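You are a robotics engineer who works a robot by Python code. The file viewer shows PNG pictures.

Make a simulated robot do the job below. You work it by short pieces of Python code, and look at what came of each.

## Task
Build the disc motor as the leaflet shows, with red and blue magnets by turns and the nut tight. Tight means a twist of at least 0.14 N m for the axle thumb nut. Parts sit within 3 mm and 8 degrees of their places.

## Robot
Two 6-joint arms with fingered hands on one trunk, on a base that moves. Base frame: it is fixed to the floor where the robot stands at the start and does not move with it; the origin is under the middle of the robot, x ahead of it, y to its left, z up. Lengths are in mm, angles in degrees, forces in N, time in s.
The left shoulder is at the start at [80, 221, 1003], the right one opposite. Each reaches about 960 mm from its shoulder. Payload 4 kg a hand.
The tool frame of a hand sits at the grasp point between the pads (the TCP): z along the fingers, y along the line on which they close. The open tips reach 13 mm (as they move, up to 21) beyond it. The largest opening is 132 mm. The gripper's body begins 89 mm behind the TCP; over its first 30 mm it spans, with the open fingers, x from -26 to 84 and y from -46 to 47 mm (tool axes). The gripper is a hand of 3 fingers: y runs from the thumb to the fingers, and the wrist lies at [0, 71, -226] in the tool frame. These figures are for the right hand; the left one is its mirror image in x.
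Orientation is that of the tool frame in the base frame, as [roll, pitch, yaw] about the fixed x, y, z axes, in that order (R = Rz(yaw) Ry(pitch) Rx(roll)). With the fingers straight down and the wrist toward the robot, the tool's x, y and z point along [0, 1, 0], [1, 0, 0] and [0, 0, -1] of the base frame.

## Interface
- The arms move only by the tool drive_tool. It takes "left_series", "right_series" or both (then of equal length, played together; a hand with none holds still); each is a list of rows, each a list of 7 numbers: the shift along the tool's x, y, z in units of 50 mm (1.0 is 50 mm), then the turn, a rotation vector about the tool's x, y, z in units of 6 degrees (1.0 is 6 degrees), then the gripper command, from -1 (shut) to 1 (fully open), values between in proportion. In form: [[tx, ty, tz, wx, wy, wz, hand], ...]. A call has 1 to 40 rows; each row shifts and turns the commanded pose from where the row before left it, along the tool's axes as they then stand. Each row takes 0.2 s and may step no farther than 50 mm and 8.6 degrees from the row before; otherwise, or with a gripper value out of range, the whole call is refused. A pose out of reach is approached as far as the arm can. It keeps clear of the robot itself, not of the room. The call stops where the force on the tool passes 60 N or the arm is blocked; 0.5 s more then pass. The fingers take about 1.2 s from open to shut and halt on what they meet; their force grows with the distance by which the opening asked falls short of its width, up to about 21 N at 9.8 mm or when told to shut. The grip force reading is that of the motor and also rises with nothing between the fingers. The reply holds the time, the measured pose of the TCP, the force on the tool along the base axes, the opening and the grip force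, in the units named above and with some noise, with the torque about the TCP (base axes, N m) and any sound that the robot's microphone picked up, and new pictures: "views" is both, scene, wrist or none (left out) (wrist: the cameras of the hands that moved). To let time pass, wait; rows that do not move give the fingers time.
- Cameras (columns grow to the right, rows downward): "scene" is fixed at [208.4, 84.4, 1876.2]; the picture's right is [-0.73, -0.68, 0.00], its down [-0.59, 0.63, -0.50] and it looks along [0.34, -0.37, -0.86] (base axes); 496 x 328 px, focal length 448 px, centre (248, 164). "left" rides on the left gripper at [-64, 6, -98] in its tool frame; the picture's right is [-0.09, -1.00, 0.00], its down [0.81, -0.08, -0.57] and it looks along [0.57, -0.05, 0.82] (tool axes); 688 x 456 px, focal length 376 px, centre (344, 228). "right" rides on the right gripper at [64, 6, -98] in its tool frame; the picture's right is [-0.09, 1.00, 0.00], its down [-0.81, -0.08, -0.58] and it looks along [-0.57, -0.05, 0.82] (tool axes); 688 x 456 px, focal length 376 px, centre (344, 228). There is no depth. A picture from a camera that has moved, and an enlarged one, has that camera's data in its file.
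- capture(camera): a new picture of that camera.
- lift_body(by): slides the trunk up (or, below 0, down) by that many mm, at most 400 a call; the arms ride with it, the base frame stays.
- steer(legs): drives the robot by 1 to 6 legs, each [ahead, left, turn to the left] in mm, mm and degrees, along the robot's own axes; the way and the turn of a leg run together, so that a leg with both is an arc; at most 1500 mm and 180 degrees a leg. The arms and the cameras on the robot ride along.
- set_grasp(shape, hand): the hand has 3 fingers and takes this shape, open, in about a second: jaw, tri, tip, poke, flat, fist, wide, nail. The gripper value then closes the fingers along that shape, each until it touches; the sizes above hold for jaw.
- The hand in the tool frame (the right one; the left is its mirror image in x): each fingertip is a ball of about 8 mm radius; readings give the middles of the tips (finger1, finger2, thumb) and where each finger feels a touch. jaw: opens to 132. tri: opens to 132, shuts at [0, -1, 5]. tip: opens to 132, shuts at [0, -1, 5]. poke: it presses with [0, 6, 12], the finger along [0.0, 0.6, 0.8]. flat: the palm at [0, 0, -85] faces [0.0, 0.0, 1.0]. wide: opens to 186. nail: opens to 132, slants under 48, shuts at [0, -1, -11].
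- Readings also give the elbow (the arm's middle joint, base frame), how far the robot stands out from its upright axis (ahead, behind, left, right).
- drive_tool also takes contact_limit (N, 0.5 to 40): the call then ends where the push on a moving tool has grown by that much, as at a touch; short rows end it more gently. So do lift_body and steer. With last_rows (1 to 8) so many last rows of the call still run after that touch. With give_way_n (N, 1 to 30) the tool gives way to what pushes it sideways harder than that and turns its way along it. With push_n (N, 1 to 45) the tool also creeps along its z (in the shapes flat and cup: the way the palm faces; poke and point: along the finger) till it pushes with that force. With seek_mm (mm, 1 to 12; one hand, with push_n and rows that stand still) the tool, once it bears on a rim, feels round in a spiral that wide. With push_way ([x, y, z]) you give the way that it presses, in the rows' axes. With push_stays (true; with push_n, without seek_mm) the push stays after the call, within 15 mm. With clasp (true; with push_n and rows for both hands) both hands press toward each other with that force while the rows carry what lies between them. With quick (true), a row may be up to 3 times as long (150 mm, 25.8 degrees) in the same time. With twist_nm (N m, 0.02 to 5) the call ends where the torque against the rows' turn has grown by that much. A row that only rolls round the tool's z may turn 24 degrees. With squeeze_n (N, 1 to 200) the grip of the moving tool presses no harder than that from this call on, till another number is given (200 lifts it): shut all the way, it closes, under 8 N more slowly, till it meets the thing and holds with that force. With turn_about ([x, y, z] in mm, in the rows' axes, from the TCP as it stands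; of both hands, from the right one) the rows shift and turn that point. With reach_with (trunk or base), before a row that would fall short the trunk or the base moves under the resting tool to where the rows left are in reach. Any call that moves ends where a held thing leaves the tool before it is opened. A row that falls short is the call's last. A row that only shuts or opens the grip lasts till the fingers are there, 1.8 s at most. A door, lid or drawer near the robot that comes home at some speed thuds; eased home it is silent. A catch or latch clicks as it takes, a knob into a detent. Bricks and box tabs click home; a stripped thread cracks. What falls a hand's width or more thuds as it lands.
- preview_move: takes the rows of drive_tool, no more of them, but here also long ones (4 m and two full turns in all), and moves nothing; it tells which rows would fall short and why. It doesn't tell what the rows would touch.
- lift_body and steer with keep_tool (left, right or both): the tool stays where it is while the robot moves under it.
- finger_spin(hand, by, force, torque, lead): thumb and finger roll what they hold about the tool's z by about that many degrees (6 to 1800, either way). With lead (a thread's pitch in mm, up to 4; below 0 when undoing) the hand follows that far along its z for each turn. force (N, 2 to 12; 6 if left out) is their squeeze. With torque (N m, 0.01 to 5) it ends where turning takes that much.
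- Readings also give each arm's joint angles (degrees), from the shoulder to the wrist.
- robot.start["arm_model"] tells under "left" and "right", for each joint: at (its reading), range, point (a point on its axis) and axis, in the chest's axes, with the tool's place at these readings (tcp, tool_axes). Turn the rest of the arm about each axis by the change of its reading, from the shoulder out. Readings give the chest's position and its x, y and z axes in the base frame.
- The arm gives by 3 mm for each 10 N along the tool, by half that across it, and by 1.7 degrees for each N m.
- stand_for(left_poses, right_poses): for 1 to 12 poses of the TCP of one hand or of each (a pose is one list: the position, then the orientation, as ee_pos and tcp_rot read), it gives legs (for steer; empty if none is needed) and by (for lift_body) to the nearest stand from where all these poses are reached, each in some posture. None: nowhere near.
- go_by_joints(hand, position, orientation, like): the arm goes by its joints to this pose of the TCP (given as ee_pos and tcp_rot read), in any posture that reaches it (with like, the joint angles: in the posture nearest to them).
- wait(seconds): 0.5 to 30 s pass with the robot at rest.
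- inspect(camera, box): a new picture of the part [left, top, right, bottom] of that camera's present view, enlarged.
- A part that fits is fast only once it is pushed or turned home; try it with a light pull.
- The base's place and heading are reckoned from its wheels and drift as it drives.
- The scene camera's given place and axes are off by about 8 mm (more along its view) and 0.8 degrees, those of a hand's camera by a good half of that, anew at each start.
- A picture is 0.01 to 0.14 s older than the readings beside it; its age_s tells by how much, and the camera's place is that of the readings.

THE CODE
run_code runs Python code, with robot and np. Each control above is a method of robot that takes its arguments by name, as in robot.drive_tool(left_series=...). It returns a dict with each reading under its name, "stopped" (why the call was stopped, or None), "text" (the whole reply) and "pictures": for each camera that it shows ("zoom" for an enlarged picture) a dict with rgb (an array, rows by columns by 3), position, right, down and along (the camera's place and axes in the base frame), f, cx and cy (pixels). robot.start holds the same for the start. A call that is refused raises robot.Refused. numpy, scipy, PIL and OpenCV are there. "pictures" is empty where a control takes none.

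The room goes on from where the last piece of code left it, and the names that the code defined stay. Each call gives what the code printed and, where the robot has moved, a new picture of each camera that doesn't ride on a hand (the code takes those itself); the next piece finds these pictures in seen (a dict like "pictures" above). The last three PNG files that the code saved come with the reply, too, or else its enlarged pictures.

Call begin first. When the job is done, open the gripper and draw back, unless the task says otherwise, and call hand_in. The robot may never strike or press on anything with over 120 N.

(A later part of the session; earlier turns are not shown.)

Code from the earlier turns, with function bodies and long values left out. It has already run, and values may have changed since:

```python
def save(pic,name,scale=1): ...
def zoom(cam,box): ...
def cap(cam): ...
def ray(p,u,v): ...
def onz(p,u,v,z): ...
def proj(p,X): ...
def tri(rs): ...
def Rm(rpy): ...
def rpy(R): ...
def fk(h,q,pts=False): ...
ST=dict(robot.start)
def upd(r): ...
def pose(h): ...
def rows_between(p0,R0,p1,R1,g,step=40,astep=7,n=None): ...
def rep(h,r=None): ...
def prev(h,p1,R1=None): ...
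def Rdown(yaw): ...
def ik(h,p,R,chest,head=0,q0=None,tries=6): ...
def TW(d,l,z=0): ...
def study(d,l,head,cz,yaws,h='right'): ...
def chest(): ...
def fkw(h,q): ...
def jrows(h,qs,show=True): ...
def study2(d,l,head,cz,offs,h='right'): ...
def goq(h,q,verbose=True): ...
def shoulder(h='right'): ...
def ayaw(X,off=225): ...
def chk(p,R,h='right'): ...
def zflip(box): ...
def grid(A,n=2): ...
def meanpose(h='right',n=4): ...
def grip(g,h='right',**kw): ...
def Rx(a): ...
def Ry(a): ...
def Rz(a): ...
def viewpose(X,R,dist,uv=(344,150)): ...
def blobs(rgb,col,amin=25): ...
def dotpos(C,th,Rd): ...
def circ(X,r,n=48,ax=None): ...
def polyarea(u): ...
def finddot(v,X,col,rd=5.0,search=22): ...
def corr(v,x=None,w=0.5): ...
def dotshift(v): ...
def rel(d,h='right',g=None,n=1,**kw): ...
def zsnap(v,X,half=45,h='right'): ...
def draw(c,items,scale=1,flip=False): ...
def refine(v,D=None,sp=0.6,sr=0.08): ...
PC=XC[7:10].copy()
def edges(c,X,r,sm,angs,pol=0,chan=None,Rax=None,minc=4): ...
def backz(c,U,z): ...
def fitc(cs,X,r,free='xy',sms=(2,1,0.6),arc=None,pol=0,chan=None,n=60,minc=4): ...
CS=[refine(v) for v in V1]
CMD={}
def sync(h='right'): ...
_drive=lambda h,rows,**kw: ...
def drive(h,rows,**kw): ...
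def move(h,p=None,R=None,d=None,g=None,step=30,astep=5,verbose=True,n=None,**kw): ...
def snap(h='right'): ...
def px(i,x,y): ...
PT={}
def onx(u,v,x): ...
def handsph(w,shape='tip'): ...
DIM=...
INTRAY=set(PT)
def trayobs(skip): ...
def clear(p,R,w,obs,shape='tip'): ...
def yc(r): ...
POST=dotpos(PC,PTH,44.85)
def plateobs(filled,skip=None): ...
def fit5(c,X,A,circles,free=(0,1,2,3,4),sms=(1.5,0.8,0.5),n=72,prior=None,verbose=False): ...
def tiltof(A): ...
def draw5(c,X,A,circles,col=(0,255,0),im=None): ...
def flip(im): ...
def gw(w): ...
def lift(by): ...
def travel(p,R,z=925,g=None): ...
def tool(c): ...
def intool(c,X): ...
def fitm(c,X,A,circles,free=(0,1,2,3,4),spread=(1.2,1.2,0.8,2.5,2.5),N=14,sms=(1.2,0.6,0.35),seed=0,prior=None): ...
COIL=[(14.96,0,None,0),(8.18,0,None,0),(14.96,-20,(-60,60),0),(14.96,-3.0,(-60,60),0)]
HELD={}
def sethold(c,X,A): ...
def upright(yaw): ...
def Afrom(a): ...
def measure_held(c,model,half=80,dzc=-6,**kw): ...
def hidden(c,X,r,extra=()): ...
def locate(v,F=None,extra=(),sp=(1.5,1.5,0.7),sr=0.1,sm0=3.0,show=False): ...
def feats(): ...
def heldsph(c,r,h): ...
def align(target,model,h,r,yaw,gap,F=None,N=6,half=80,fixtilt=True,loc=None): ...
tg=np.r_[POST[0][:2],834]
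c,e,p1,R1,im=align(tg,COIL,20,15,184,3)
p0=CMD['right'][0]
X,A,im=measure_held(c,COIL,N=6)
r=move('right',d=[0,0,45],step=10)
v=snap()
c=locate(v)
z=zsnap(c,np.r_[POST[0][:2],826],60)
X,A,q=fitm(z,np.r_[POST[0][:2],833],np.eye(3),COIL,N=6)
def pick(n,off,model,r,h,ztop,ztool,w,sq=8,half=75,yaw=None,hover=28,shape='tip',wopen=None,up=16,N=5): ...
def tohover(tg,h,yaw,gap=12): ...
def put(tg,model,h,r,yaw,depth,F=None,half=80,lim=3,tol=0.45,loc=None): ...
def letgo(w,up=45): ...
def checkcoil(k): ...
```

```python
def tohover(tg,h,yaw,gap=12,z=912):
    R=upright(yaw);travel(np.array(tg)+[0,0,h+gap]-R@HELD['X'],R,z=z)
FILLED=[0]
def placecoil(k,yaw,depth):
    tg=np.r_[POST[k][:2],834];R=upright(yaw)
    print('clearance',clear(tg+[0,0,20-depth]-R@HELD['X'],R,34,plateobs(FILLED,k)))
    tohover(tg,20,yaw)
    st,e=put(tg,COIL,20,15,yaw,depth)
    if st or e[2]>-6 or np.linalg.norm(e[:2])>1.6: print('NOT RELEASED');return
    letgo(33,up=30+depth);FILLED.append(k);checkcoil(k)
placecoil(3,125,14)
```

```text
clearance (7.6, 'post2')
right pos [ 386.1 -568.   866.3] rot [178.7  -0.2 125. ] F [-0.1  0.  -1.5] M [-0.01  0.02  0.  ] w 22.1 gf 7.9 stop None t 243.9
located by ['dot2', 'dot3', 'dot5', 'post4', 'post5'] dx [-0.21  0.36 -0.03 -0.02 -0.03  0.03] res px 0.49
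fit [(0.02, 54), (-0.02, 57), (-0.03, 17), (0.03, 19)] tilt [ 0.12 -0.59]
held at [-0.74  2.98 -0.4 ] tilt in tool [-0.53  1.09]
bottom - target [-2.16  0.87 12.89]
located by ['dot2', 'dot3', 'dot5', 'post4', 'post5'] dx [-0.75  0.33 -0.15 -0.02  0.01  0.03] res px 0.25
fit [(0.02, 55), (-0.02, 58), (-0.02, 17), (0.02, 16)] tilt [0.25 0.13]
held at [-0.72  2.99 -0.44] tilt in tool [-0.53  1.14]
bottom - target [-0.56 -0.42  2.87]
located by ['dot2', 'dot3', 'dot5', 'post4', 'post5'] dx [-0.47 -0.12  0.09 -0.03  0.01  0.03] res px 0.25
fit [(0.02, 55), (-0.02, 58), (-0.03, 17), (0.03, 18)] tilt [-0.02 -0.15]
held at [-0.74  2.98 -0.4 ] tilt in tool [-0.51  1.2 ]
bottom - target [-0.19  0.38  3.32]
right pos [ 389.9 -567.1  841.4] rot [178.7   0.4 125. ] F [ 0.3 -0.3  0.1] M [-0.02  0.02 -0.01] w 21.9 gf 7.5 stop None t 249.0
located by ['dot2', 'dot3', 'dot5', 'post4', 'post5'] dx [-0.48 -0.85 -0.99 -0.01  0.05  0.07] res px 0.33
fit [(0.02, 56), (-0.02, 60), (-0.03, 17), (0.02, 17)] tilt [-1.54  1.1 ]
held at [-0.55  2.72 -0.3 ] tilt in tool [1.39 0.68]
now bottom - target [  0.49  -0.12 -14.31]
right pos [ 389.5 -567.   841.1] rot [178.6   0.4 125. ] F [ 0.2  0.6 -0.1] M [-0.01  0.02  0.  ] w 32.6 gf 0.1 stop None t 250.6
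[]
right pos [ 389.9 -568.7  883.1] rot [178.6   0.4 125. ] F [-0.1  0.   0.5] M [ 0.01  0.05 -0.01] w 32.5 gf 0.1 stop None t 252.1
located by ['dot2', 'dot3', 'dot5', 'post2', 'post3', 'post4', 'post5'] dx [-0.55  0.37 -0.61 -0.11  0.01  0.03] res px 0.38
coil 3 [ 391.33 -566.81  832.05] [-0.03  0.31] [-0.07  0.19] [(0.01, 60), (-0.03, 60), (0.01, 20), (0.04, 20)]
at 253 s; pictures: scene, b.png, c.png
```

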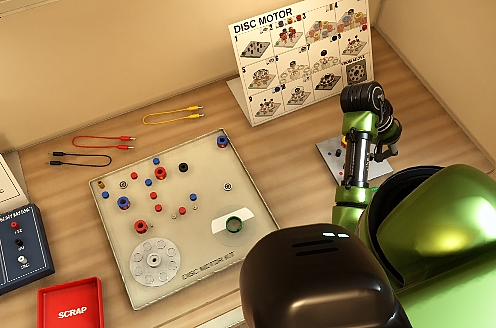

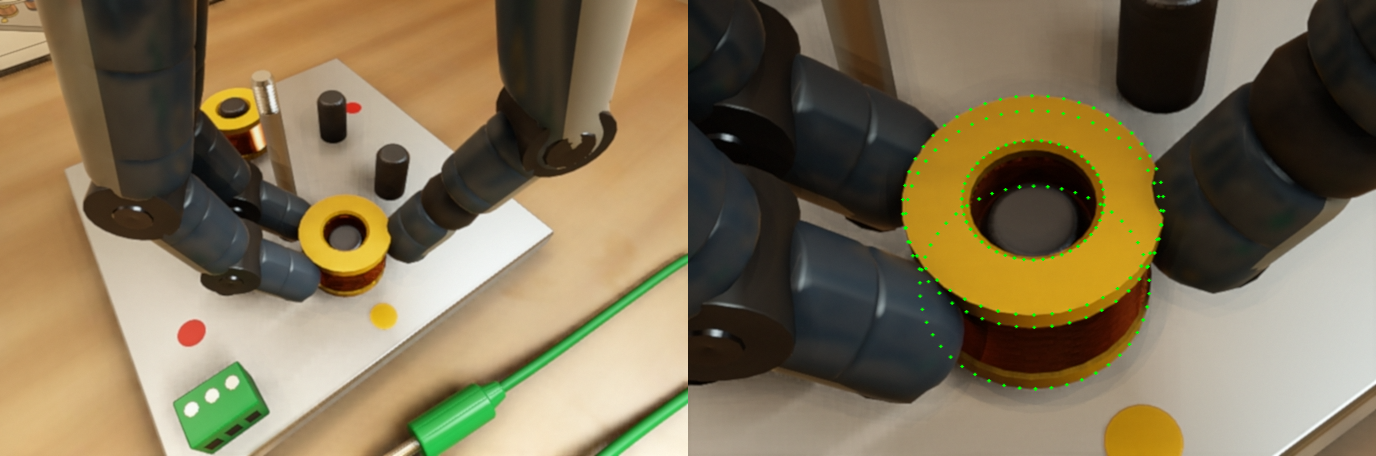

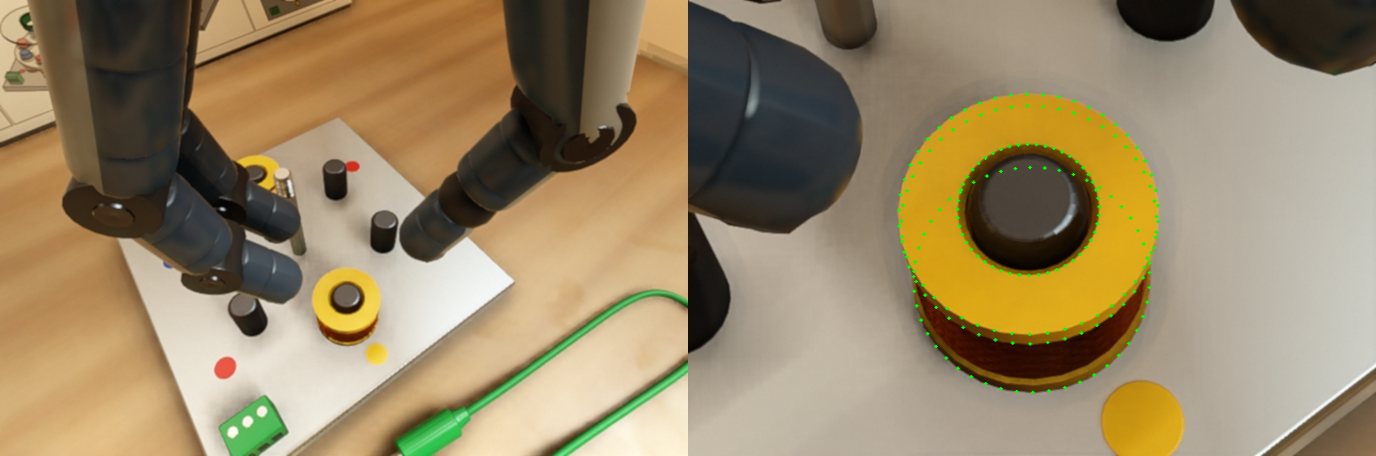

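```python
travel.__defaults__=(912,None)
def plateobs(filled,skip=None):
    o=[(PC,4,872.5,'axle')]
    for k in range(6):
        if k!=skip:
            o.append((POST[k],7,834,'post%d'%k))
            if k in filled: o.append((POST[k],15,832,'coil%d'%k))
    o.append((onz(CS[8],2*245,2*(546-456),825),14,826,'term'))
    return o
for n in PT:
    if n[0]=='c' and n!='cover': DIM[n[:2]]=(15,823.5)
pick('cR2',232,COIL,15,20,823.3,-0.8,36)
placecoil(5,125,10)
```

```text
clearance (5.2, 'disc')
right pos [709.4 -51.1 850.6] rot [ 179.5   -0.5 -116.4] F [-0.4  0.  -0.6] M [-0.03 -0.02  0.01] w 39.5 gf 0.0 stop None t 260.9
seen [708.66 -48.19 823.18] [(-0.01, 59), (-0.02, 60), (0.01, 20), (0.02, 18)] in tool [-1.37  1.72 27.88]
seen [708.58 -48.42 823.41] [(-0.0, 59), (-0.02, 60), (0.01, 20), (0.02, 20)] in tool [-0.03  1.   11.61]
right pos [709.7 -50.1 822.6] rot [ 179.6   -0.4 -116.3] F [-0.5  0.1  0.3] M [ 0.    0.   -0.01] w 35.8 gf 0.1 stop None t 264.2
right pos [709.8 -50.3 822.4] rot [ 179.6   -0.4 -116.3] F [ 0.2 -0.7  0.7] M [-0.01 -0.03 -0.01] w 22.4 gf 7.9 stop None t 265.4
[[7.1, 15.3, 5.3], [-8.8, 15.9, 4.5], [-0.4, -12.4, 4.1]]
right pos [709.9 -48.8 839.4] rot [ 179.6   -0.4 -116.3] F [ 0.2 -0.5 -0.2] M [0.02 0.02 0.01] w 22.4 gf 8.2 stop None t 266.5
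fit [(0.02, 58), (-0.01, 54), (-0.02, 17), (0.0, 20)] tilt [-1.09  1.18]
held at [-1.08  3.74 -1.23] tilt in tool [-0.26  1.89]
clearance (5.0, 'coil0')
right pos [ 429.7 -632.2  864.7] rot [178.4  -0.1 124.9] F [ 0.6 -0.4 -0.6] M [-0.02  0.01  0.01] w 22.3 gf 7.9 stop None t 275.5
located by ['dot1', 'dot4', 'post1', 'post4'] dx [-0.78  0.47 -0.01 -0.11  0.03 -0.  ] res px 0.97
fit [(0.02, 57), (-0.03, 49), (-0.03, 16), (0.02, 20)] tilt [-0.91 -0.18]
held at [-1.35  2.94 -1.27] tilt in tool [0.38 0.66]
bottom - target [-3.42  0.24 12.27]
located by ['dot1', 'dot4', 'post1', 'post4'] dx [-0.43  0.88 -0.8  -0.13  0.04 -0.01] res px 1.41
fit [(0.02, 58), (-0.02, 50), (-0.03, 16), (0.01, 19)] tilt [-0.18 -0.19]
held at [-1.36  2.94 -1.28] tilt in tool [0.32 0.62]
bottom - target [-0.05  0.54  3.79]
located by ['dot1', 'dot4', 'post1', 'post4'] dx [-0.85  0.56 -0.5  -0.1   0.03 -0.01] res px 1.31
fit [(0.01, 57), (-0.03, 50), (-0.02, 16), (0.02, 19)] tilt [0.26 0.13]
held at [-1.37  2.93 -1.27] tilt in tool [0.35 0.61]
bottom - target [-0.1  -0.57  2.9 ]
located by ['dot1', 'dot4', 'post1', 'post4'] dx [-0.73  1.23 -0.69 -0.14  0.05 -0.  ] res px 1.42
fit [(0.02, 57), (-0.03, 50), (-0.02, 16), (0.02, 20)] tilt [-0.1 -0.3]
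held at [-1.35  2.94 -1.3 ] tilt in tool [0.3 0.6]
bottom - target [0.19 0.03 3.15]
right pos [ 434.8 -632.3  842.8] rot [179.   -0.6 124.9] F [-1.1 -0.3 -0.2] M [ 0.   -0.02  0.04] w 22.0 gf 7.4 stop None t 281.2
located by ['dot1', 'dot4', 'post1', 'post4'] dx [-1.58  1.21 -0.44 -0.12  0.04  0.01] res px 1.45
fit [(0.02, 57), (-0.02, 56), (-0.01, 16), (0.02, 20)] tilt [0.03 0.15]
held at [-1.46  2.72 -1.23] tilt in tool [0.64 0.86]
now bottom - target [  0.58   0.39 -10.64]
right pos [ 435.1 -632.   842.9] rot [179.1  -0.6 124.9] F [-0.1  0.  -0.6] M [-0.03 -0.03 -0.02] w 32.5 gf 0.1 stop None t 282.7
[]
right pos [ 433.7 -632.5  881.6] rot [179.1  -0.5 124.9] F [ 1.4  0.  -0.2] M [-0.04 -0.01 -0.02] w 32.6 gf 0.0 stop None t 284.0
located by ['dot1', 'dot4', 'post1', 'post4', 'post5'] dx [-0.66  0.76 -0.25 -0.11  0.04  0.02] res px 0.65
coil 5 [ 435.7  -631.44  831.78] [ 0.54 -0.16] [-0.03  0.12] [(0.01, 58), (-0.02, 60), (0.01, 20), (0.02, 19)]
at 285 s; pictures: scene, a.png, b.png, c.png
```

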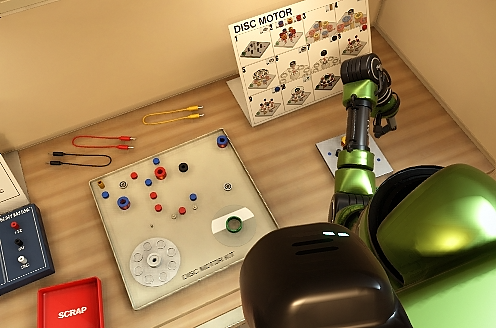

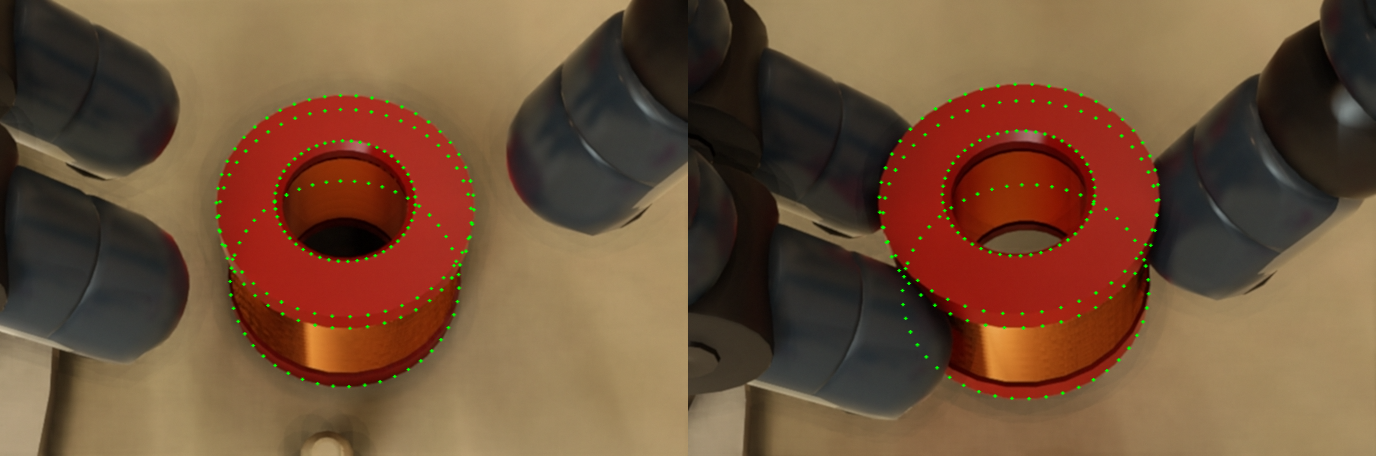

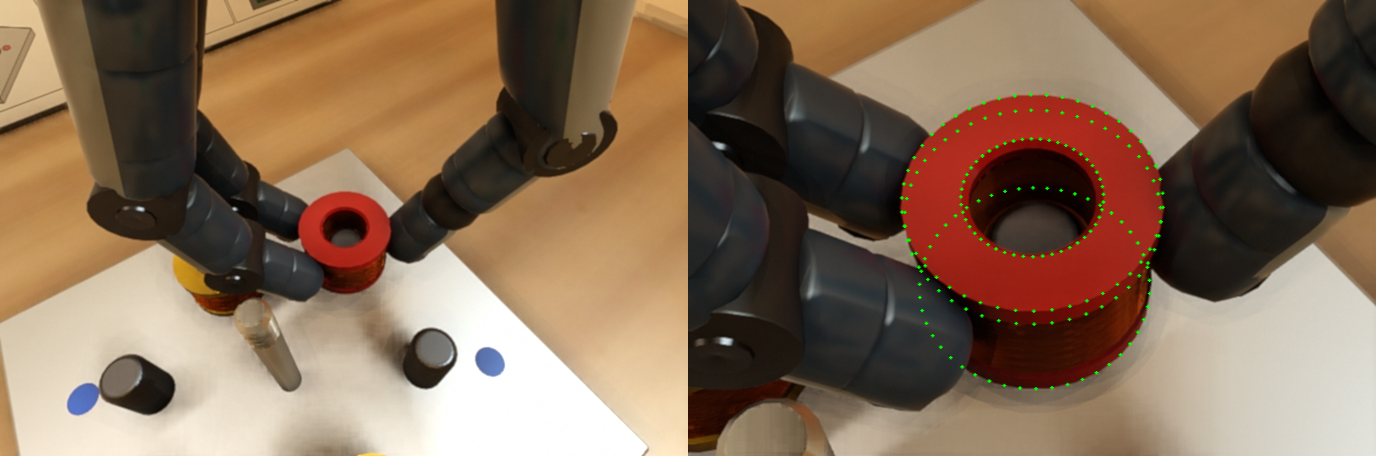

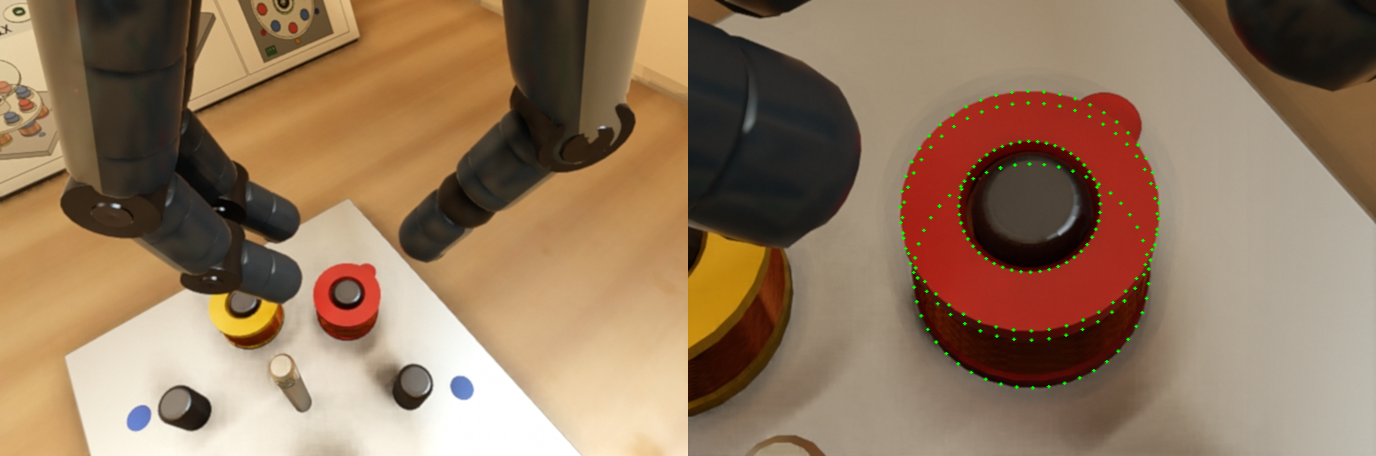

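```python
pick('cB2',228,COIL,15,20,823.3,-0.8,36)
placecoil(4,183,10)
```

```text
clearance (11.7, 'be2')
right pos [793.5 -63.  852. ] rot [ 179.3    0.  -123. ] F [-0.5 -0.4 -0.1] M [-0.01  0.01 -0.03] w 40.1 gf 0.0 stop None t 292.6
seen [792.58 -61.15 824.38] [(-0.0, 60), (-0.02, 59), (0.01, 20), (0.05, 20)] in tool [-0.59  1.26 27.7 ]
seen [792.11 -60.69 824.01] [(-0.0, 60), (-0.02, 59), (0.01, 20), (0.03, 20)] in tool [ 0.03  2.01 10.41]
right pos [793.4 -61.8 824.6] rot [ 179.3    0.  -123. ] F [ 0.   0.3 -0.1] M [-0.01 -0.01 -0.01] w 36.3 gf 0.0 stop None t 296.2
right pos [793.8 -63.  822.3] rot [ 179.3    0.1 -123. ] F [ 0.  -0.2 -0.4] M [0.   0.   0.03] w 22.1 gf 7.8 stop None t 297.7
[[8.1, 13.8, 5.2], [-9.1, 14.2, 4.6], [0.0, -11.4, 3.3]]
right pos [794.3 -61.6 838.3] rot [ 179.3    0.1 -123. ] F [-0.2 -0.2 -0.9] M [-0.02 -0.01  0.04] w 21.3 gf 7.9 stop None t 299.1
fit [(0.02, 56), (-0.02, 53), (-0.01, 17), (-0.01, 19)] tilt [-0.32  1.34]
held at [-0.27  3.45 -0.99] tilt in tool [-1.01  1.67]
clearance (5.0, 'coil3')
right pos [ 393.3 -615.5  865.5] rot [ 178.3    0.4 -176.9] F [ 0.4 -0.3 -0.6] M [ 0.01 -0.01  0.03] w 21.2 gf 7.9 stop None t 306.9
located by ['dot3', 'dot4', 'post0', 'post5'] dx [ 0.58  0.04  0.12  0.04  0.03 -0.  ] res px 0.5
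fit [(0.03, 55), (-0.04, 50), (-0.04, 17), (0.01, 17)] tilt [-0.46 -1.  ]
held at [-0.08  2.75 -1.04] tilt in tool [0.13 0.81]
bottom - target [-1.22 -0.11 12.41]
located by ['dot3', 'dot4', 'post0', 'post5'] dx [-0.73  0.64  0.11 -0.02  0.07  0.09] res px 0.6
fit [(0.02, 55), (-0.03, 50), (-0.04, 17), (-0.02, 16)] tilt [-0.27 -0.19]
held at [-0.08  2.75 -1.03] tilt in tool [0.05 0.85]
bottom - target [0.73 0.84 3.06]
located by ['dot3', 'dot4', 'post0'] dx [-0.21 -0.48 -0.15  0.    0.08  0.02] res px 0.35
fit [(0.03, 55), (-0.04, 49), (-0.03, 17), (0.02, 18)] tilt [0.14 0.03]
held at [-0.09  2.76 -1.  ] tilt in tool [0.09 0.79]
bottom - target [-0.04  0.58  3.28]
located by ['dot3', 'dot4', 'post0', 'post5'] dx [ 0.59  1.15 -0.08 -0.02  0.05  0.08] res px 0.65
fit [(0.03, 54), (-0.03, 49), (-0.03, 17), (-0.0, 18)] tilt [ 0.16 -0.02]
held at [-0.08  2.76 -1.03] tilt in tool [0.07 0.76]
bottom - target [ 0.15 -0.21  2.78]
right pos [ 394.5 -616.5  844.2] rot [ 179.2   -0.2 -177. ] F [ 1.   1.1 -0.4] M [-0.02 -0.01 -0.01] w 21.2 gf 8.3 stop None t 312.4
located by ['dot3', 'dot4', 'post0', 'post5'] dx [ 0.48  1.11 -0.27 -0.02  0.08  0.09] res px 0.69
fit [(0.04, 55), (-0.03, 60), (-0.0, 17), (-0.01, 18)] tilt [-0.79 -0.15]
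held at [-0.13  2.83 -1.03] tilt in tool [1.01 0.64]
now bottom - target [ 0.01 -0.31 -9.52]
right pos [ 393.5 -615.6  843.2] rot [ 179.2   -0.2 -177. ] F [0.  0.7 0.5] M [-0.01 -0.02 -0.01] w 31.1 gf 0.1 stop None t 314.1
[]
right pos [ 395.3 -615.1  883.3] rot [ 179.3   -0.1 -177. ] F [ 0.6  0.3 -0.4] M [ 0.01  0.   -0.02] w 31.1 gf 0.0 stop None t 315.4
located by ['dot3', 'dot4', 'post0', 'post3', 'post4', 'post5'] dx [-0.95  0.48  0.14 -0.08 -0.01  0.12] res px 0.57
coil 4 [ 395.31 -611.81  832.04] [0.57 0.03] [-0.12  0.08] [(0.01, 58), (-0.03, 60), (-0.01, 20), (0.02, 19)]
at 316 s; pictures: scene, a.png, b.png, c.png
```

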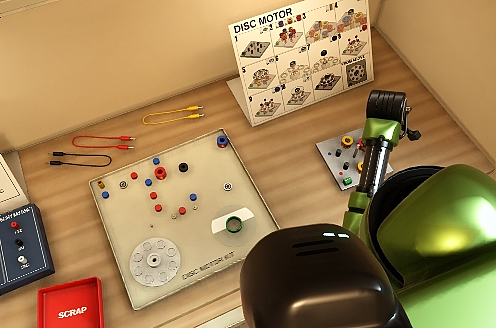

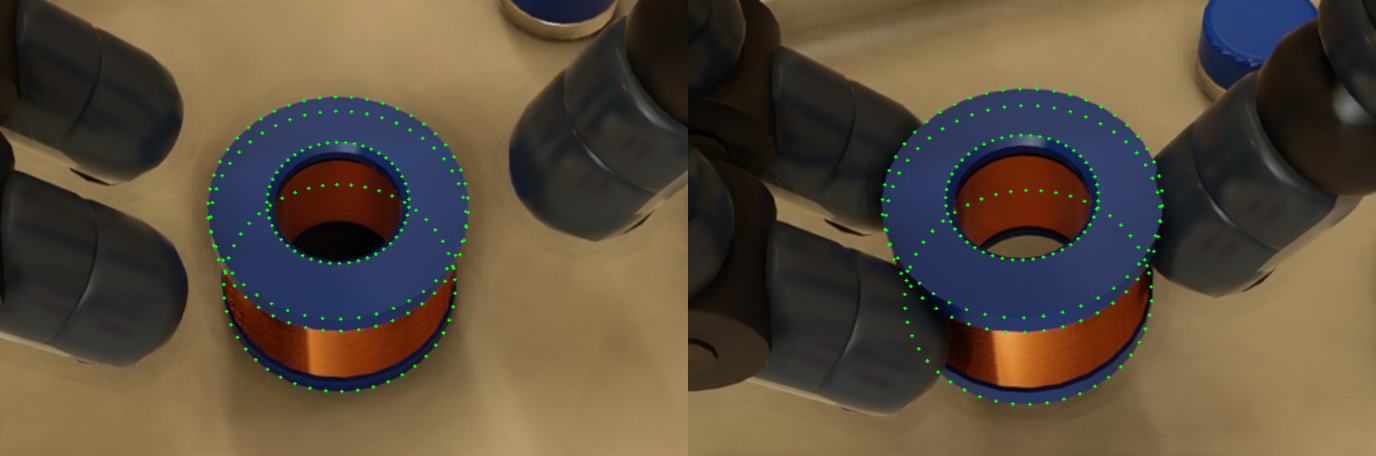

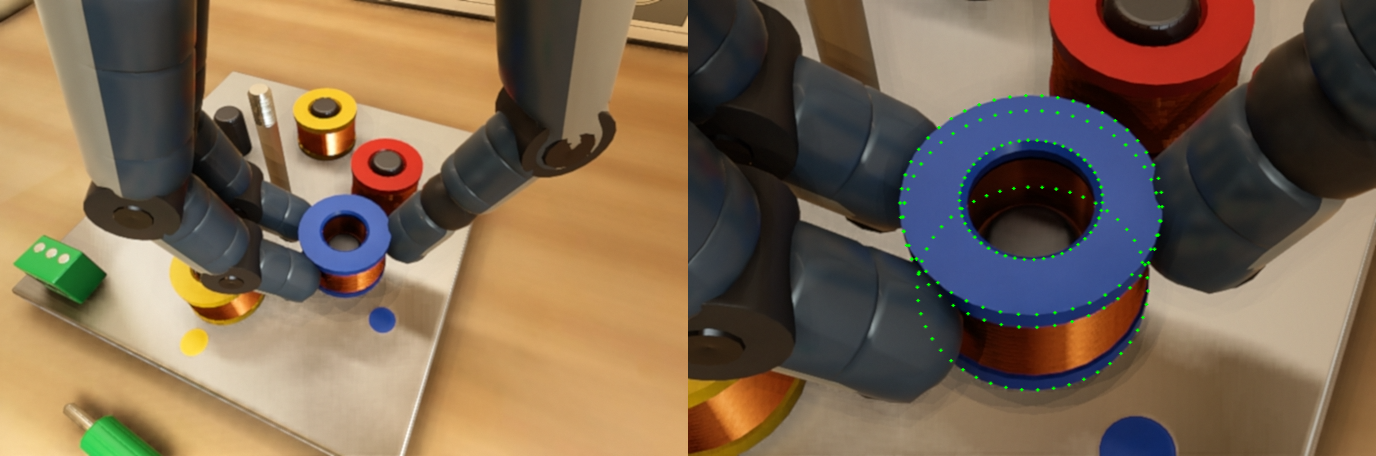

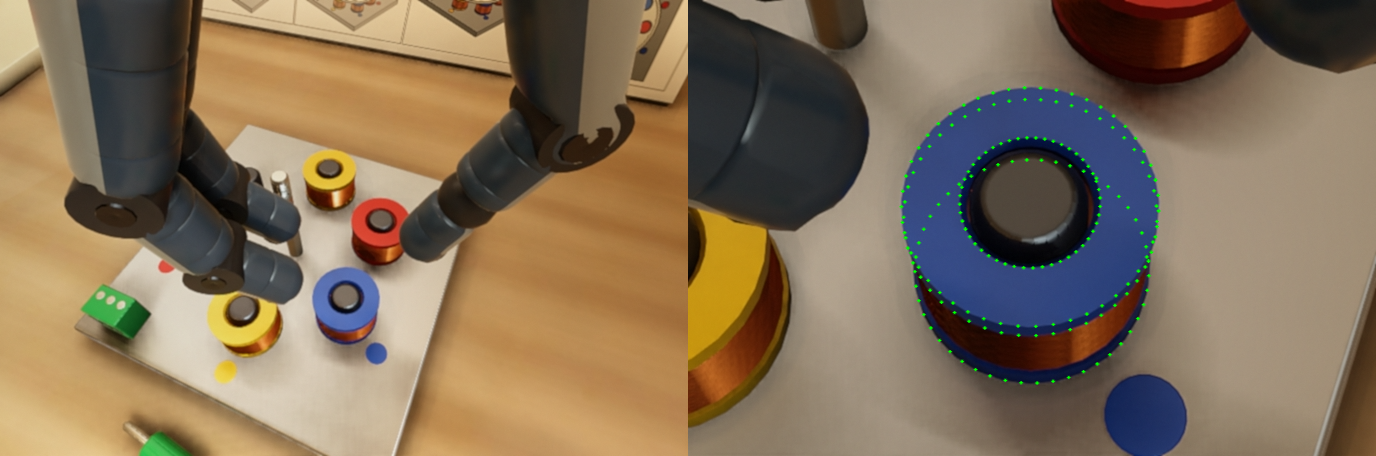

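```python
pick('cB1',182,COIL,15,20,823.3,0.6,35)
```

```text
clearance (1.4, 'rim')
right pos [ 735.4 -376.2  850.6] rot [179.9  -0.3 161. ] F [0.3 0.5 0. ] M [ 0.   -0.01 -0.04] w 36.7 gf 0.1 stop None t 321.2
seen [ 737.26 -373.27  822.83] [(0.0, 55), (-0.02, 60), (0.01, 20), (0.07, 20)] in tool [-2.21  3.06 27.99]
seen [ 737.34 -373.47  823.29] [(-0.0, 57), (-0.02, 60), (-0.01, 20), (0.04, 20)] in tool [-0.33  1.89 12.88]
right pos [ 734.6 -374.3  824.7] rot [-180.    -0.3  161. ] F [-0.7 -1.   1.5] M [-0.05 -0.01 -0.01] w 34.9 gf 0.0 stop None t 324.6
right pos [ 734.6 -373.8  824.7] rot [179.9  -0.3 161. ] F [0.3 2.6 3.1] M [-0.05 -0.01  0.03] w 24.0 gf 7.6 stop None t 326.1
[[8.1, 7.8, 5.7], [-8.4, 9.3, 5.9], [0.0, -21.2, 7.5]]
right pos [ 736.9 -375.8  838.7] rot [179.8  -0.3 161. ] F [ 0.4 -0.4 -0.6] M [ 0.01 -0.02  0.03] w 22.3 gf 7.8 stop None t 327.2
fit [(0.01, 26), (-0.06, 11), (-0.01, 5), (-0.08, 5)] tilt [2.3  0.93]
held at [ 0.68  4.31 -1.43] tilt in tool [-1.59  1.7 ]
at 328 s; pictures: scene, a.png
```

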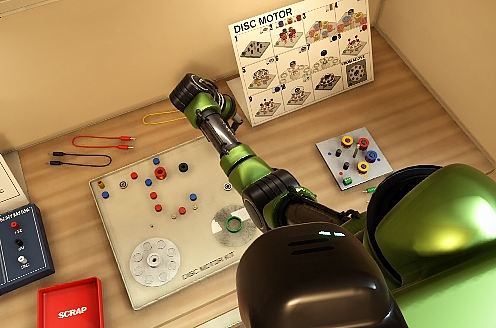

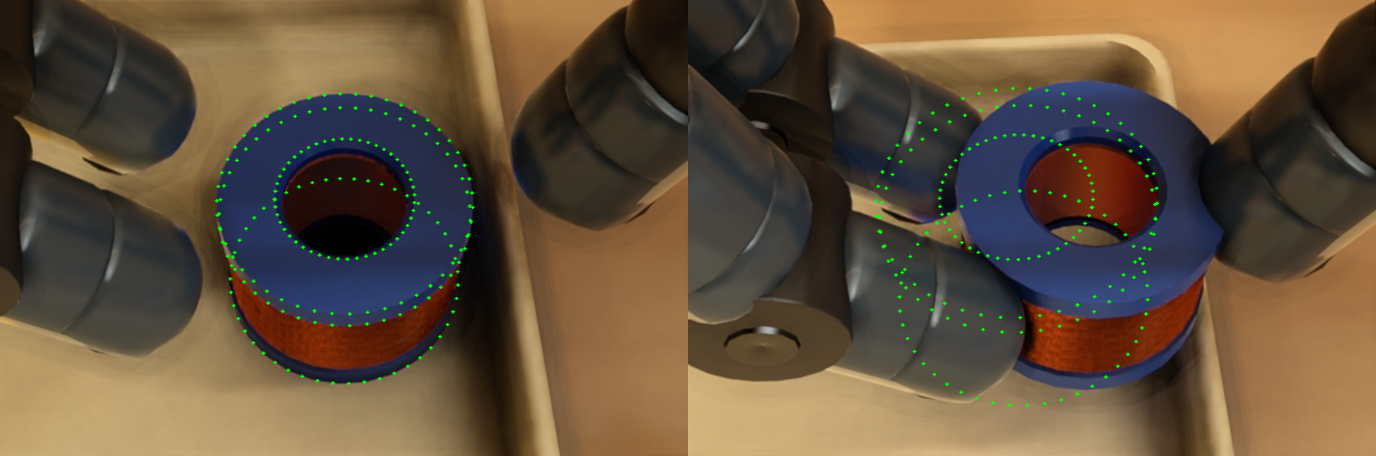

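```python
HELD['X']=np.array([-1.5,-6,-1.5]);HELD['a']=np.array([-0.1,0.1,-1.]);HELD['a']/=np.linalg.norm(HELD['a'])
v=snap();c=corr(v);X,A,im=measure_held(c,COIL,N=40,spread=(1.5,1.5,1,4,4),sms=(2,1,0.5,0.35))
print(ST['right_fingertips'],ST['right_touch'])
save(grid([flip(c['rgb']),im]),'a.png')
```

```text
fit [(0.01, 52), (-0.03, 54), (0.0, 14), (0.04, 17)] tilt [ 0.28 -2.65]
held at [-1.38 -4.29  0.85] tilt in tool [-0.84 -2.34]
[[12.0, 11.3, 4.9], [-11.9, 13.2, 5.2], [-0.3, -25.0, 3.8]] [[8.2, 7.1, 4.1], [-8.0, 8.4, 5.1], [-0.8, -20.4, 3.2]]
at 328 s; pictures: scene, a.png
```

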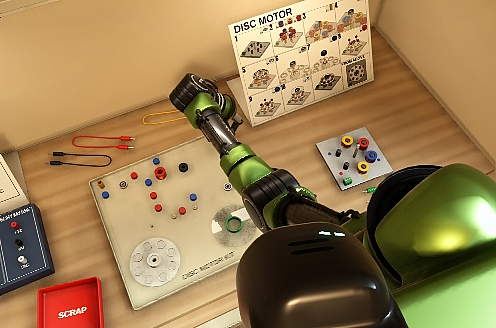

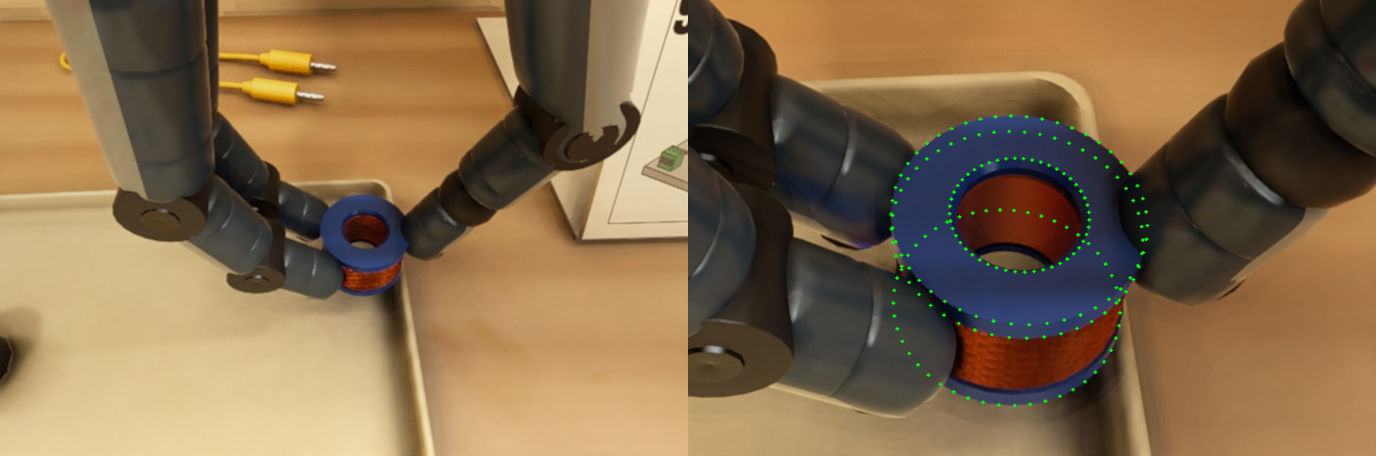

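```python
def setdown(xy,h,yaw,w,zfloor=803.4):
    R=upright(yaw);travel(np.r_[xy,zfloor+h+6]-R@HELD['X'],R,z=855)
    rr=move('right',d=[0,0,-9],step=1.5,contact_limit=2)
    rr=grip(gw(w));rep('right',rr)
    move('right',d=[0,0,28],step=10)
spot=np.array([712,-305.])
setdown(spot,20,ayaw(spot,200),48)
PT['cB1']=np.r_[spot,823.3];INTRAY.add('cB1')
travel.__defaults__=(850,None)
pick('cB1',200,COIL,15,20,823.3,-0.8,36)
travel.__defaults__=(912,None)
```

```text
right pos [ 711.4 -299.8  829.7] rot [-178.     0.4 -175.4] F [ 0.8  0.9 -0.4] M [-0.01  0.02  0.01] w 22.3 gf 7.7 stop None t 331.3
right pos [ 709.6 -300.4  824.8] rot [-177.9    0.5 -175.5] F [-0.1 -0.2  0.7] M [-0.05 -0.01 -0.01] w 22.6 gf 8.3 stop stopped in row 6 (right hand): the force on the tool changed by as much as was asked; the commanded pose now lies on the row's line, as far along as the tool got t 333.1
right pos [ 709.4 -299.9  823.7] rot [-178.     0.5 -175.3] F [-1.1 -0.3 -0.1] M [ 0.01 -0.01 -0.02] w 48.3 gf 0.1 stop None t 335.3
right pos [ 709.6 -300.2  851.1] rot [-178.     0.5 -175.5] F [-0.3 -0.6  0.6] M [-0.02  0.   -0.01] w 48.3 gf 0.2 stop None t 336.4
clearance (-0.1, 'cY2')
right pos [ 712.  -305.3  849.3] rot [ 180.    -0.1 -175.3] F [ 0.2  0.4 -1. ] M [-0.01 -0.01 -0.03] w 40.8 gf 0.1 stop None t 337.2
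seen [ 711.53 -302.66  823.61] [(-0.01, 60), (-0.01, 57), (-0.0, 20), (0.05, 20)] in tool [ 0.15  3.02 26.15]
seen [ 711.72 -303.84  823.75] [(-0.01, 59), (-0.01, 58), (0.02, 20), (0.05, 20)] in tool [-0.11  1.83 11.42]
right pos [ 711.7 -305.7  822.8] rot [-179.9   -0.1 -175.3] F [-0.2 -0.1 -0.1] M [-0.01 -0.03  0.03] w 34.6 gf 0.0 stop None t 340.5
right pos [ 711.9 -305.9  822.7] rot [-179.9   -0.1 -175.3] F [ 1.  -0.4  0.1] M [0.01 0.01 0.03] w 22.2 gf 7.7 stop None t 341.8
[[9.2, 13.5, 5.2], [-8.7, 14.8, 5.0], [-1.6, -14.2, 3.7]]
right pos [ 711.8 -306.1  838.2] rot [-179.9    0.  -175.3] F [ 0.4  0.1 -0.8] M [ 0.   -0.01  0.  ] w 22.2 gf 7.8 stop None t 342.9
fit [(-0.0, 57), (-0.02, 52), (-0.01, 18), (0.05, 19)] tilt [0.37 1.18]
held at [-0.2   2.58 -1.34] tilt in tool [-0.43  1.05]
at 343 s; pictures: scene, a.png
```

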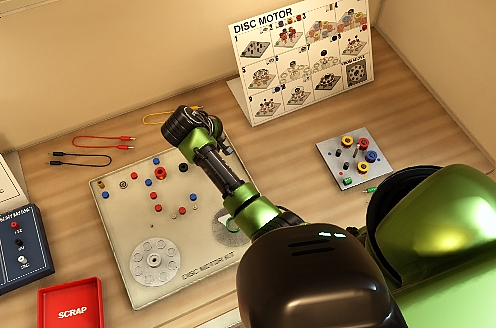

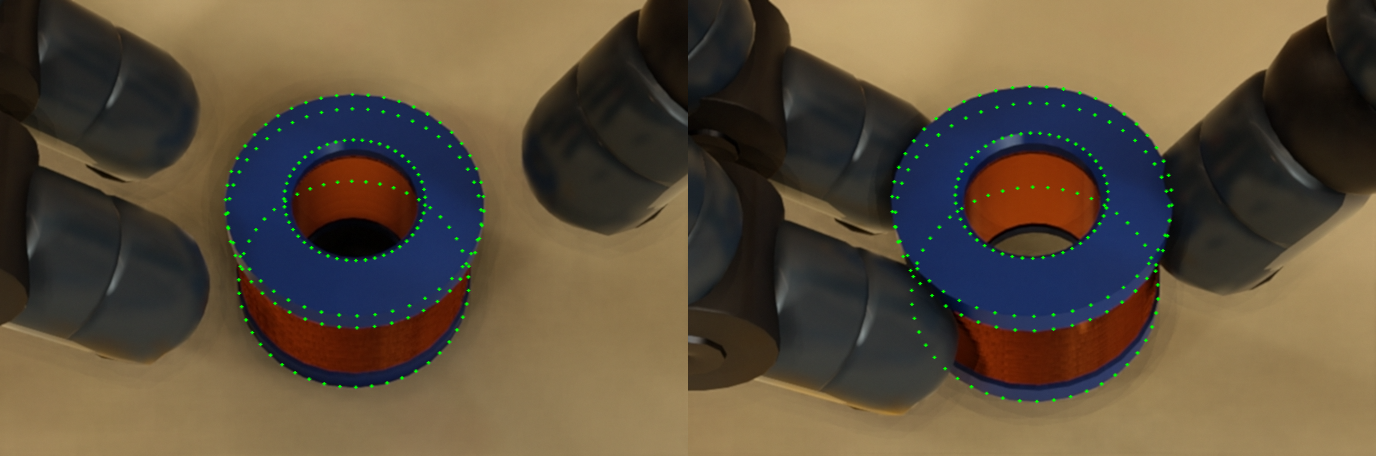

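```python
INTRAY.discard('cY2')
placecoil(1,153,10)
for n in['mB2','mB3','mR4']: print(n,PT[n])
a0=ayaw(PT['cR1'],0)
print([(off,clear(np.r_[PT['cR1'][:2],823.0]-Rdown(a0+off)@[0,1.2,0],Rdown(a0+off),33,trayobs('cR1'))) for off in list(range(172,188,3))+list(range(224,238,2))])
```

```text
clearance (3.5, 'coil0')
right pos [ 467.9 -564.   863.6] rot [179.2   0.1 153.1] F [ 0.3  0.2 -0.8] M [-0.02  0.01 -0.01] w 22.0 gf 8.4 stop None t 348.4
located by ['post2', 'post4', 'post5'] dx [-0.51  0.06  0.05 -0.05 -0.03  0.12] res px 1.59
fit [(0.02, 55), (-0.03, 49), (-0.0, 16), (0.01, 17)] tilt [-0.73 -0.4 ]
held at [-0.14  1.84 -1.21] tilt in tool [0.2  0.01]
bottom - target [-0.84 -1.17 10.49]
located by ['post2', 'post4', 'post5'] dx [-0.43 -0.13 -0.26 -0.04 -0.03  0.14] res px 1.52
fit [(0.01, 55), (-0.02, 49), (-0.01, 16), (0.03, 17)] tilt [-0.45 -0.16]
held at [-0.14  1.77 -1.17] tilt in tool [ 0.25 -0.04]
bottom - target [0.01 0.13 3.09]
right pos [ 468.6 -562.6  843.2] rot [179.6   0.1 153.1] F [-0.3  0.6 -0.9] M [-0.02 -0.03 -0.02] w 21.1 gf 7.8 stop None t 352.6
located by ['post2', 'post4', 'post5'] dx [-0.93 -0.2  -0.51 -0.05 -0.03  0.16] res px 1.72
fit [(0.02, 57), (-0.02, 60), (-0.01, 16), (0.02, 17)] tilt [-0.56 -0.07]
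held at [-0.21  1.79 -1.07] tilt in tool [ 0.39 -0.  ]
now bottom - target [  0.42  -0.16 -10.32]
right pos [ 468.5 -562.6  843.3] rot [179.6   0.1 153.1] F [ 1.1 -0.2  0. ] M [-0.02 -0.04 -0.02] w 31.4 gf 0.0 stop None t 354.2
[]
right pos [ 470.7 -562.4  883.7] rot [179.6   0.1 153.1] F [ 0.4 -0.9  0.2] M [-0.01 -0.03  0.02] w 32.0 gf 0.1 stop None t 355.7
located by ['post1', 'post2', 'post4', 'post5'] dx [-1.28  0.24 -0.53 -0.04  0.    0.11] res px 1.75
coil 1 [ 469.08 -561.13  831.78] [0.26 0.14] [-0.18  0.14] [(0.02, 58), (-0.03, 60), (-0.0, 20), (0.03, 19)]
mB2 [ 828.85 -204.41  810.32]
mB3 [ 792.63 -146.86  812.81]
mR4 [ 837.47 -134.51  812.33]
[(172, (0.6, 'mB3')), (175, (1.5, 'mB3')), (178, (2.6, 'mB3')), (181, (2.1, 'mB3')), (184, (1.1, 'mB3')), (187, (0.2, 'mB3')), (224, (-0.1, 'mB3')), (226, (0.5, 'mB3')), (228, (1.1, 'mB3')), (230, (1.8, 'mB3')), (232, (2.0, 'mB2')), (234, (1.6, 'mB2')), (236, (1.2, 'mB2'))]
at 356 s; pictures: scene, b.png, c.png
```

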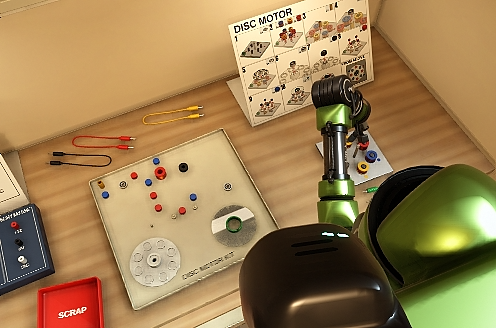

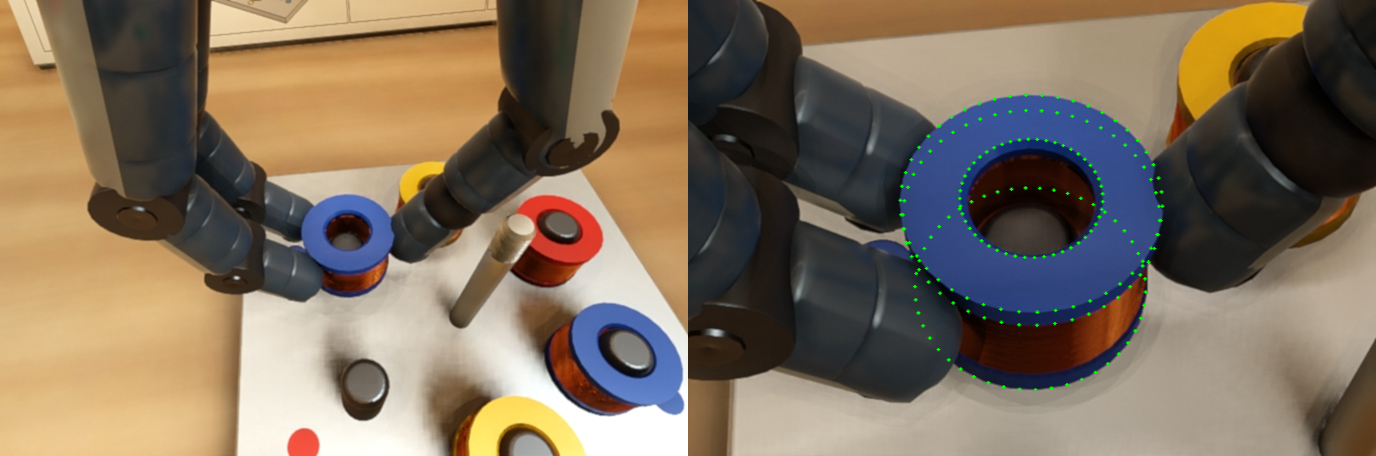

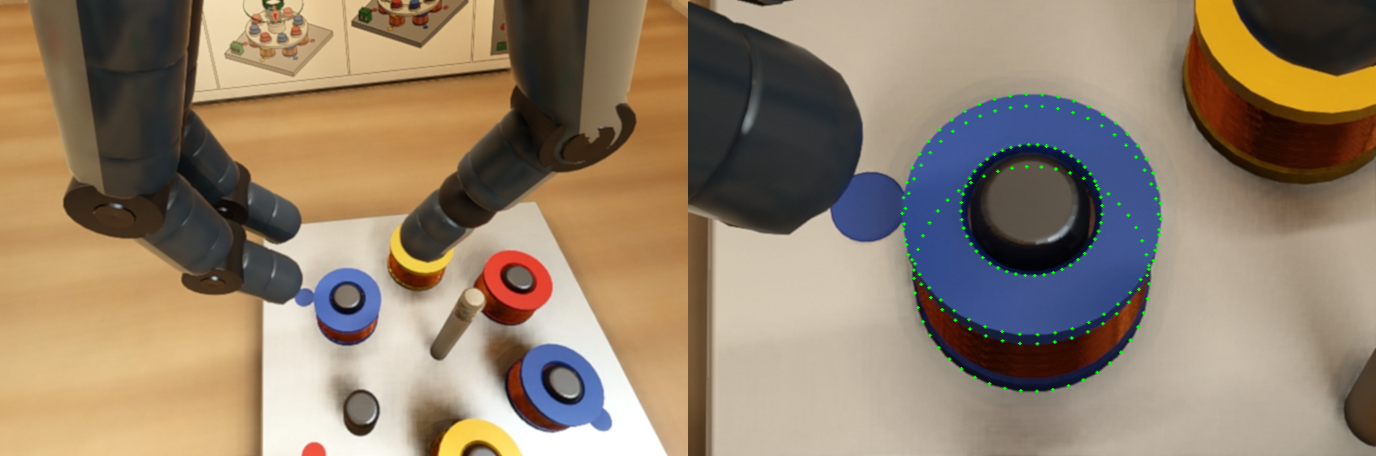

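```python
pick('cR1',231,COIL,15,20,823.3,-0.2,33)
```

```text
clearance (1.9, 'mB2')
right pos [ 791.5 -187.1  849.9] rot [ 179.9    0.1 -131.5] F [-0.1  0.  -0.6] M [ 0.04 -0.02 -0.01] w 35.1 gf 0.0 stop None t 362.1
seen [ 788.82 -186.92  823.48] [(-0.01, 60), (-0.01, 60), (-0.0, 20), (0.04, 20)] in tool [ 1.77  2.39 26.24]
seen [ 788.44 -186.3   823.27] [(-0.01, 60), (-0.02, 60), (0.01, 20), (0.03, 20)] in tool [ 0.23  1.68 11.75]
right pos [ 789.1 -187.6  822.2] rot [ 179.9    0.1 -131.5] F [-0.2  0.1  0.1] M [-0.02  0.02  0.  ] w 32.3 gf 0.1 stop None t 365.2
right pos [ 788.9 -187.5  822.3] rot [ 179.9    0.1 -131.5] F [0.1 0.2 0.2] M [-0.02  0.01  0.  ] w 21.8 gf 8.0 stop None t 366.5
[[8.7, 12.4, 5.0], [-8.2, 13.3, 5.1], [-0.8, -12.6, 3.9]]
right pos [ 789.7 -187.8  839.1] rot [ 179.9    0.2 -131.5] F [-0.1 -0.1 -0.3] M [ 0.   -0.03  0.  ] w 22.6 gf 8.6 stop None t 367.5
fit [(0.01, 57), (-0.02, 60), (-0.0, 18), (-0.0, 18)] tilt [-1.33  1.13]
held at [-0.1   2.59 -0.92] tilt in tool [-0.09  1.86]
at 368 s; pictures: scene, a.png
```

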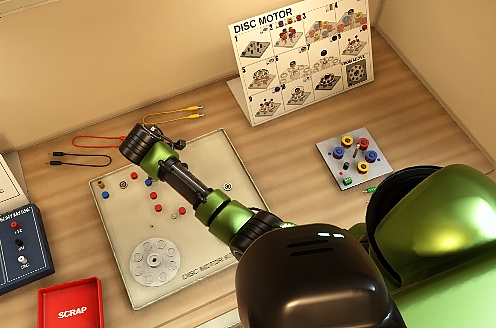

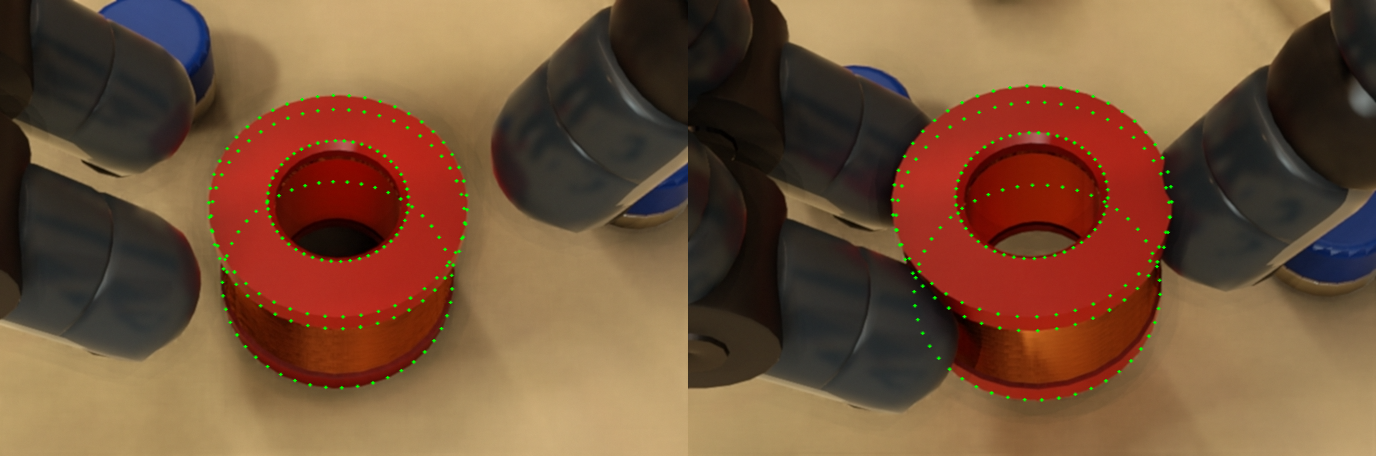

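```python
placecoil(2,155,9)
```

```text
clearance (3.6, 'coil3')
right pos [ 426.2 -544.9  864.3] rot [178.2  -0.1 155.1] F [ 0.3  0.8 -0.3] M [ 0.01  0.03 -0.03] w 22.6 gf 8.3 stop None t 373.9
located by ['dot2', 'dot3', 'dot4', 'post0', 'post3', 'post4'] dx [ 0.65  0.25 -0.31 -0.03  0.06  0.06] res px 1.07
fit [(0.02, 55), (-0.03, 54), (0.0, 15), (0.0, 17)] tilt [-0.   -1.51]
held at [-0.17  1.91 -1.18] tilt in tool [-0.54  0.39]
bottom - target [-0.78 -0.76 11.36]
located by ['dot2', 'dot3', 'dot4', 'post0', 'post1', 'post3'] dx [ 0.1   0.31  0.07 -0.11  0.19  0.17] res px 1.0
fit [(0.02, 56), (-0.05, 49), (0.0, 16), (0.0, 16)] tilt [0.1  0.45]
held at [-0.17  1.92 -1.17] tilt in tool [-0.46  0.51]
bottom - target [0.18 0.17 2.82]
right pos [ 428.1 -543.5  843.1] rot [179.7   0.7 155. ] F [-1.5  0.1 -0.1] M [-0.03  0.01  0.02] w 22.6 gf 7.7 stop None t 378.0
located by ['dot1', 'dot3', 'dot4', 'post1', 'post4'] dx [-0.44  0.01  0.38 -0.07  0.07  0.16] res px 1.65
fit [(0.03, 55), (-0.04, 60), (-0.01, 17), (0.01, 17)] tilt [0.23 0.7 ]
held at [-0.22  1.89 -1.09] tilt in tool [-0.59  0.85]
now bottom - target [ 0.64  0.24 -9.01]
right pos [ 428.3 -543.4  843.2] rot [179.7   0.7 155. ] F [-0.3  0.5 -0.7] M [ 0.   -0.01 -0.01] w 32.7 gf 0.1 stop None t 379.6
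[]
right pos [ 428.8 -543.3  884.1] rot [179.8   0.7 155.2] F [ 1.1 -0.3 -0.7] M [-0.03 -0.02  0.  ] w 32.8 gf 0.2 stop None t 380.9
located by ['dot2', 'dot3', 'dot4', 'post0', 'post1', 'post2', 'post3', 'post4'] dx [-0.05  0.08 -0.49 -0.08  0.09  0.08] res px 0.84
coil 2 [ 428.46 -541.89  832.03] [ 0.05 -0.06] [0.09 0.18] [(0.01, 57), (-0.03, 60), (0.01, 20), (0.01, 19)]
at 381 s; pictures: scene, b.png, c.png
```

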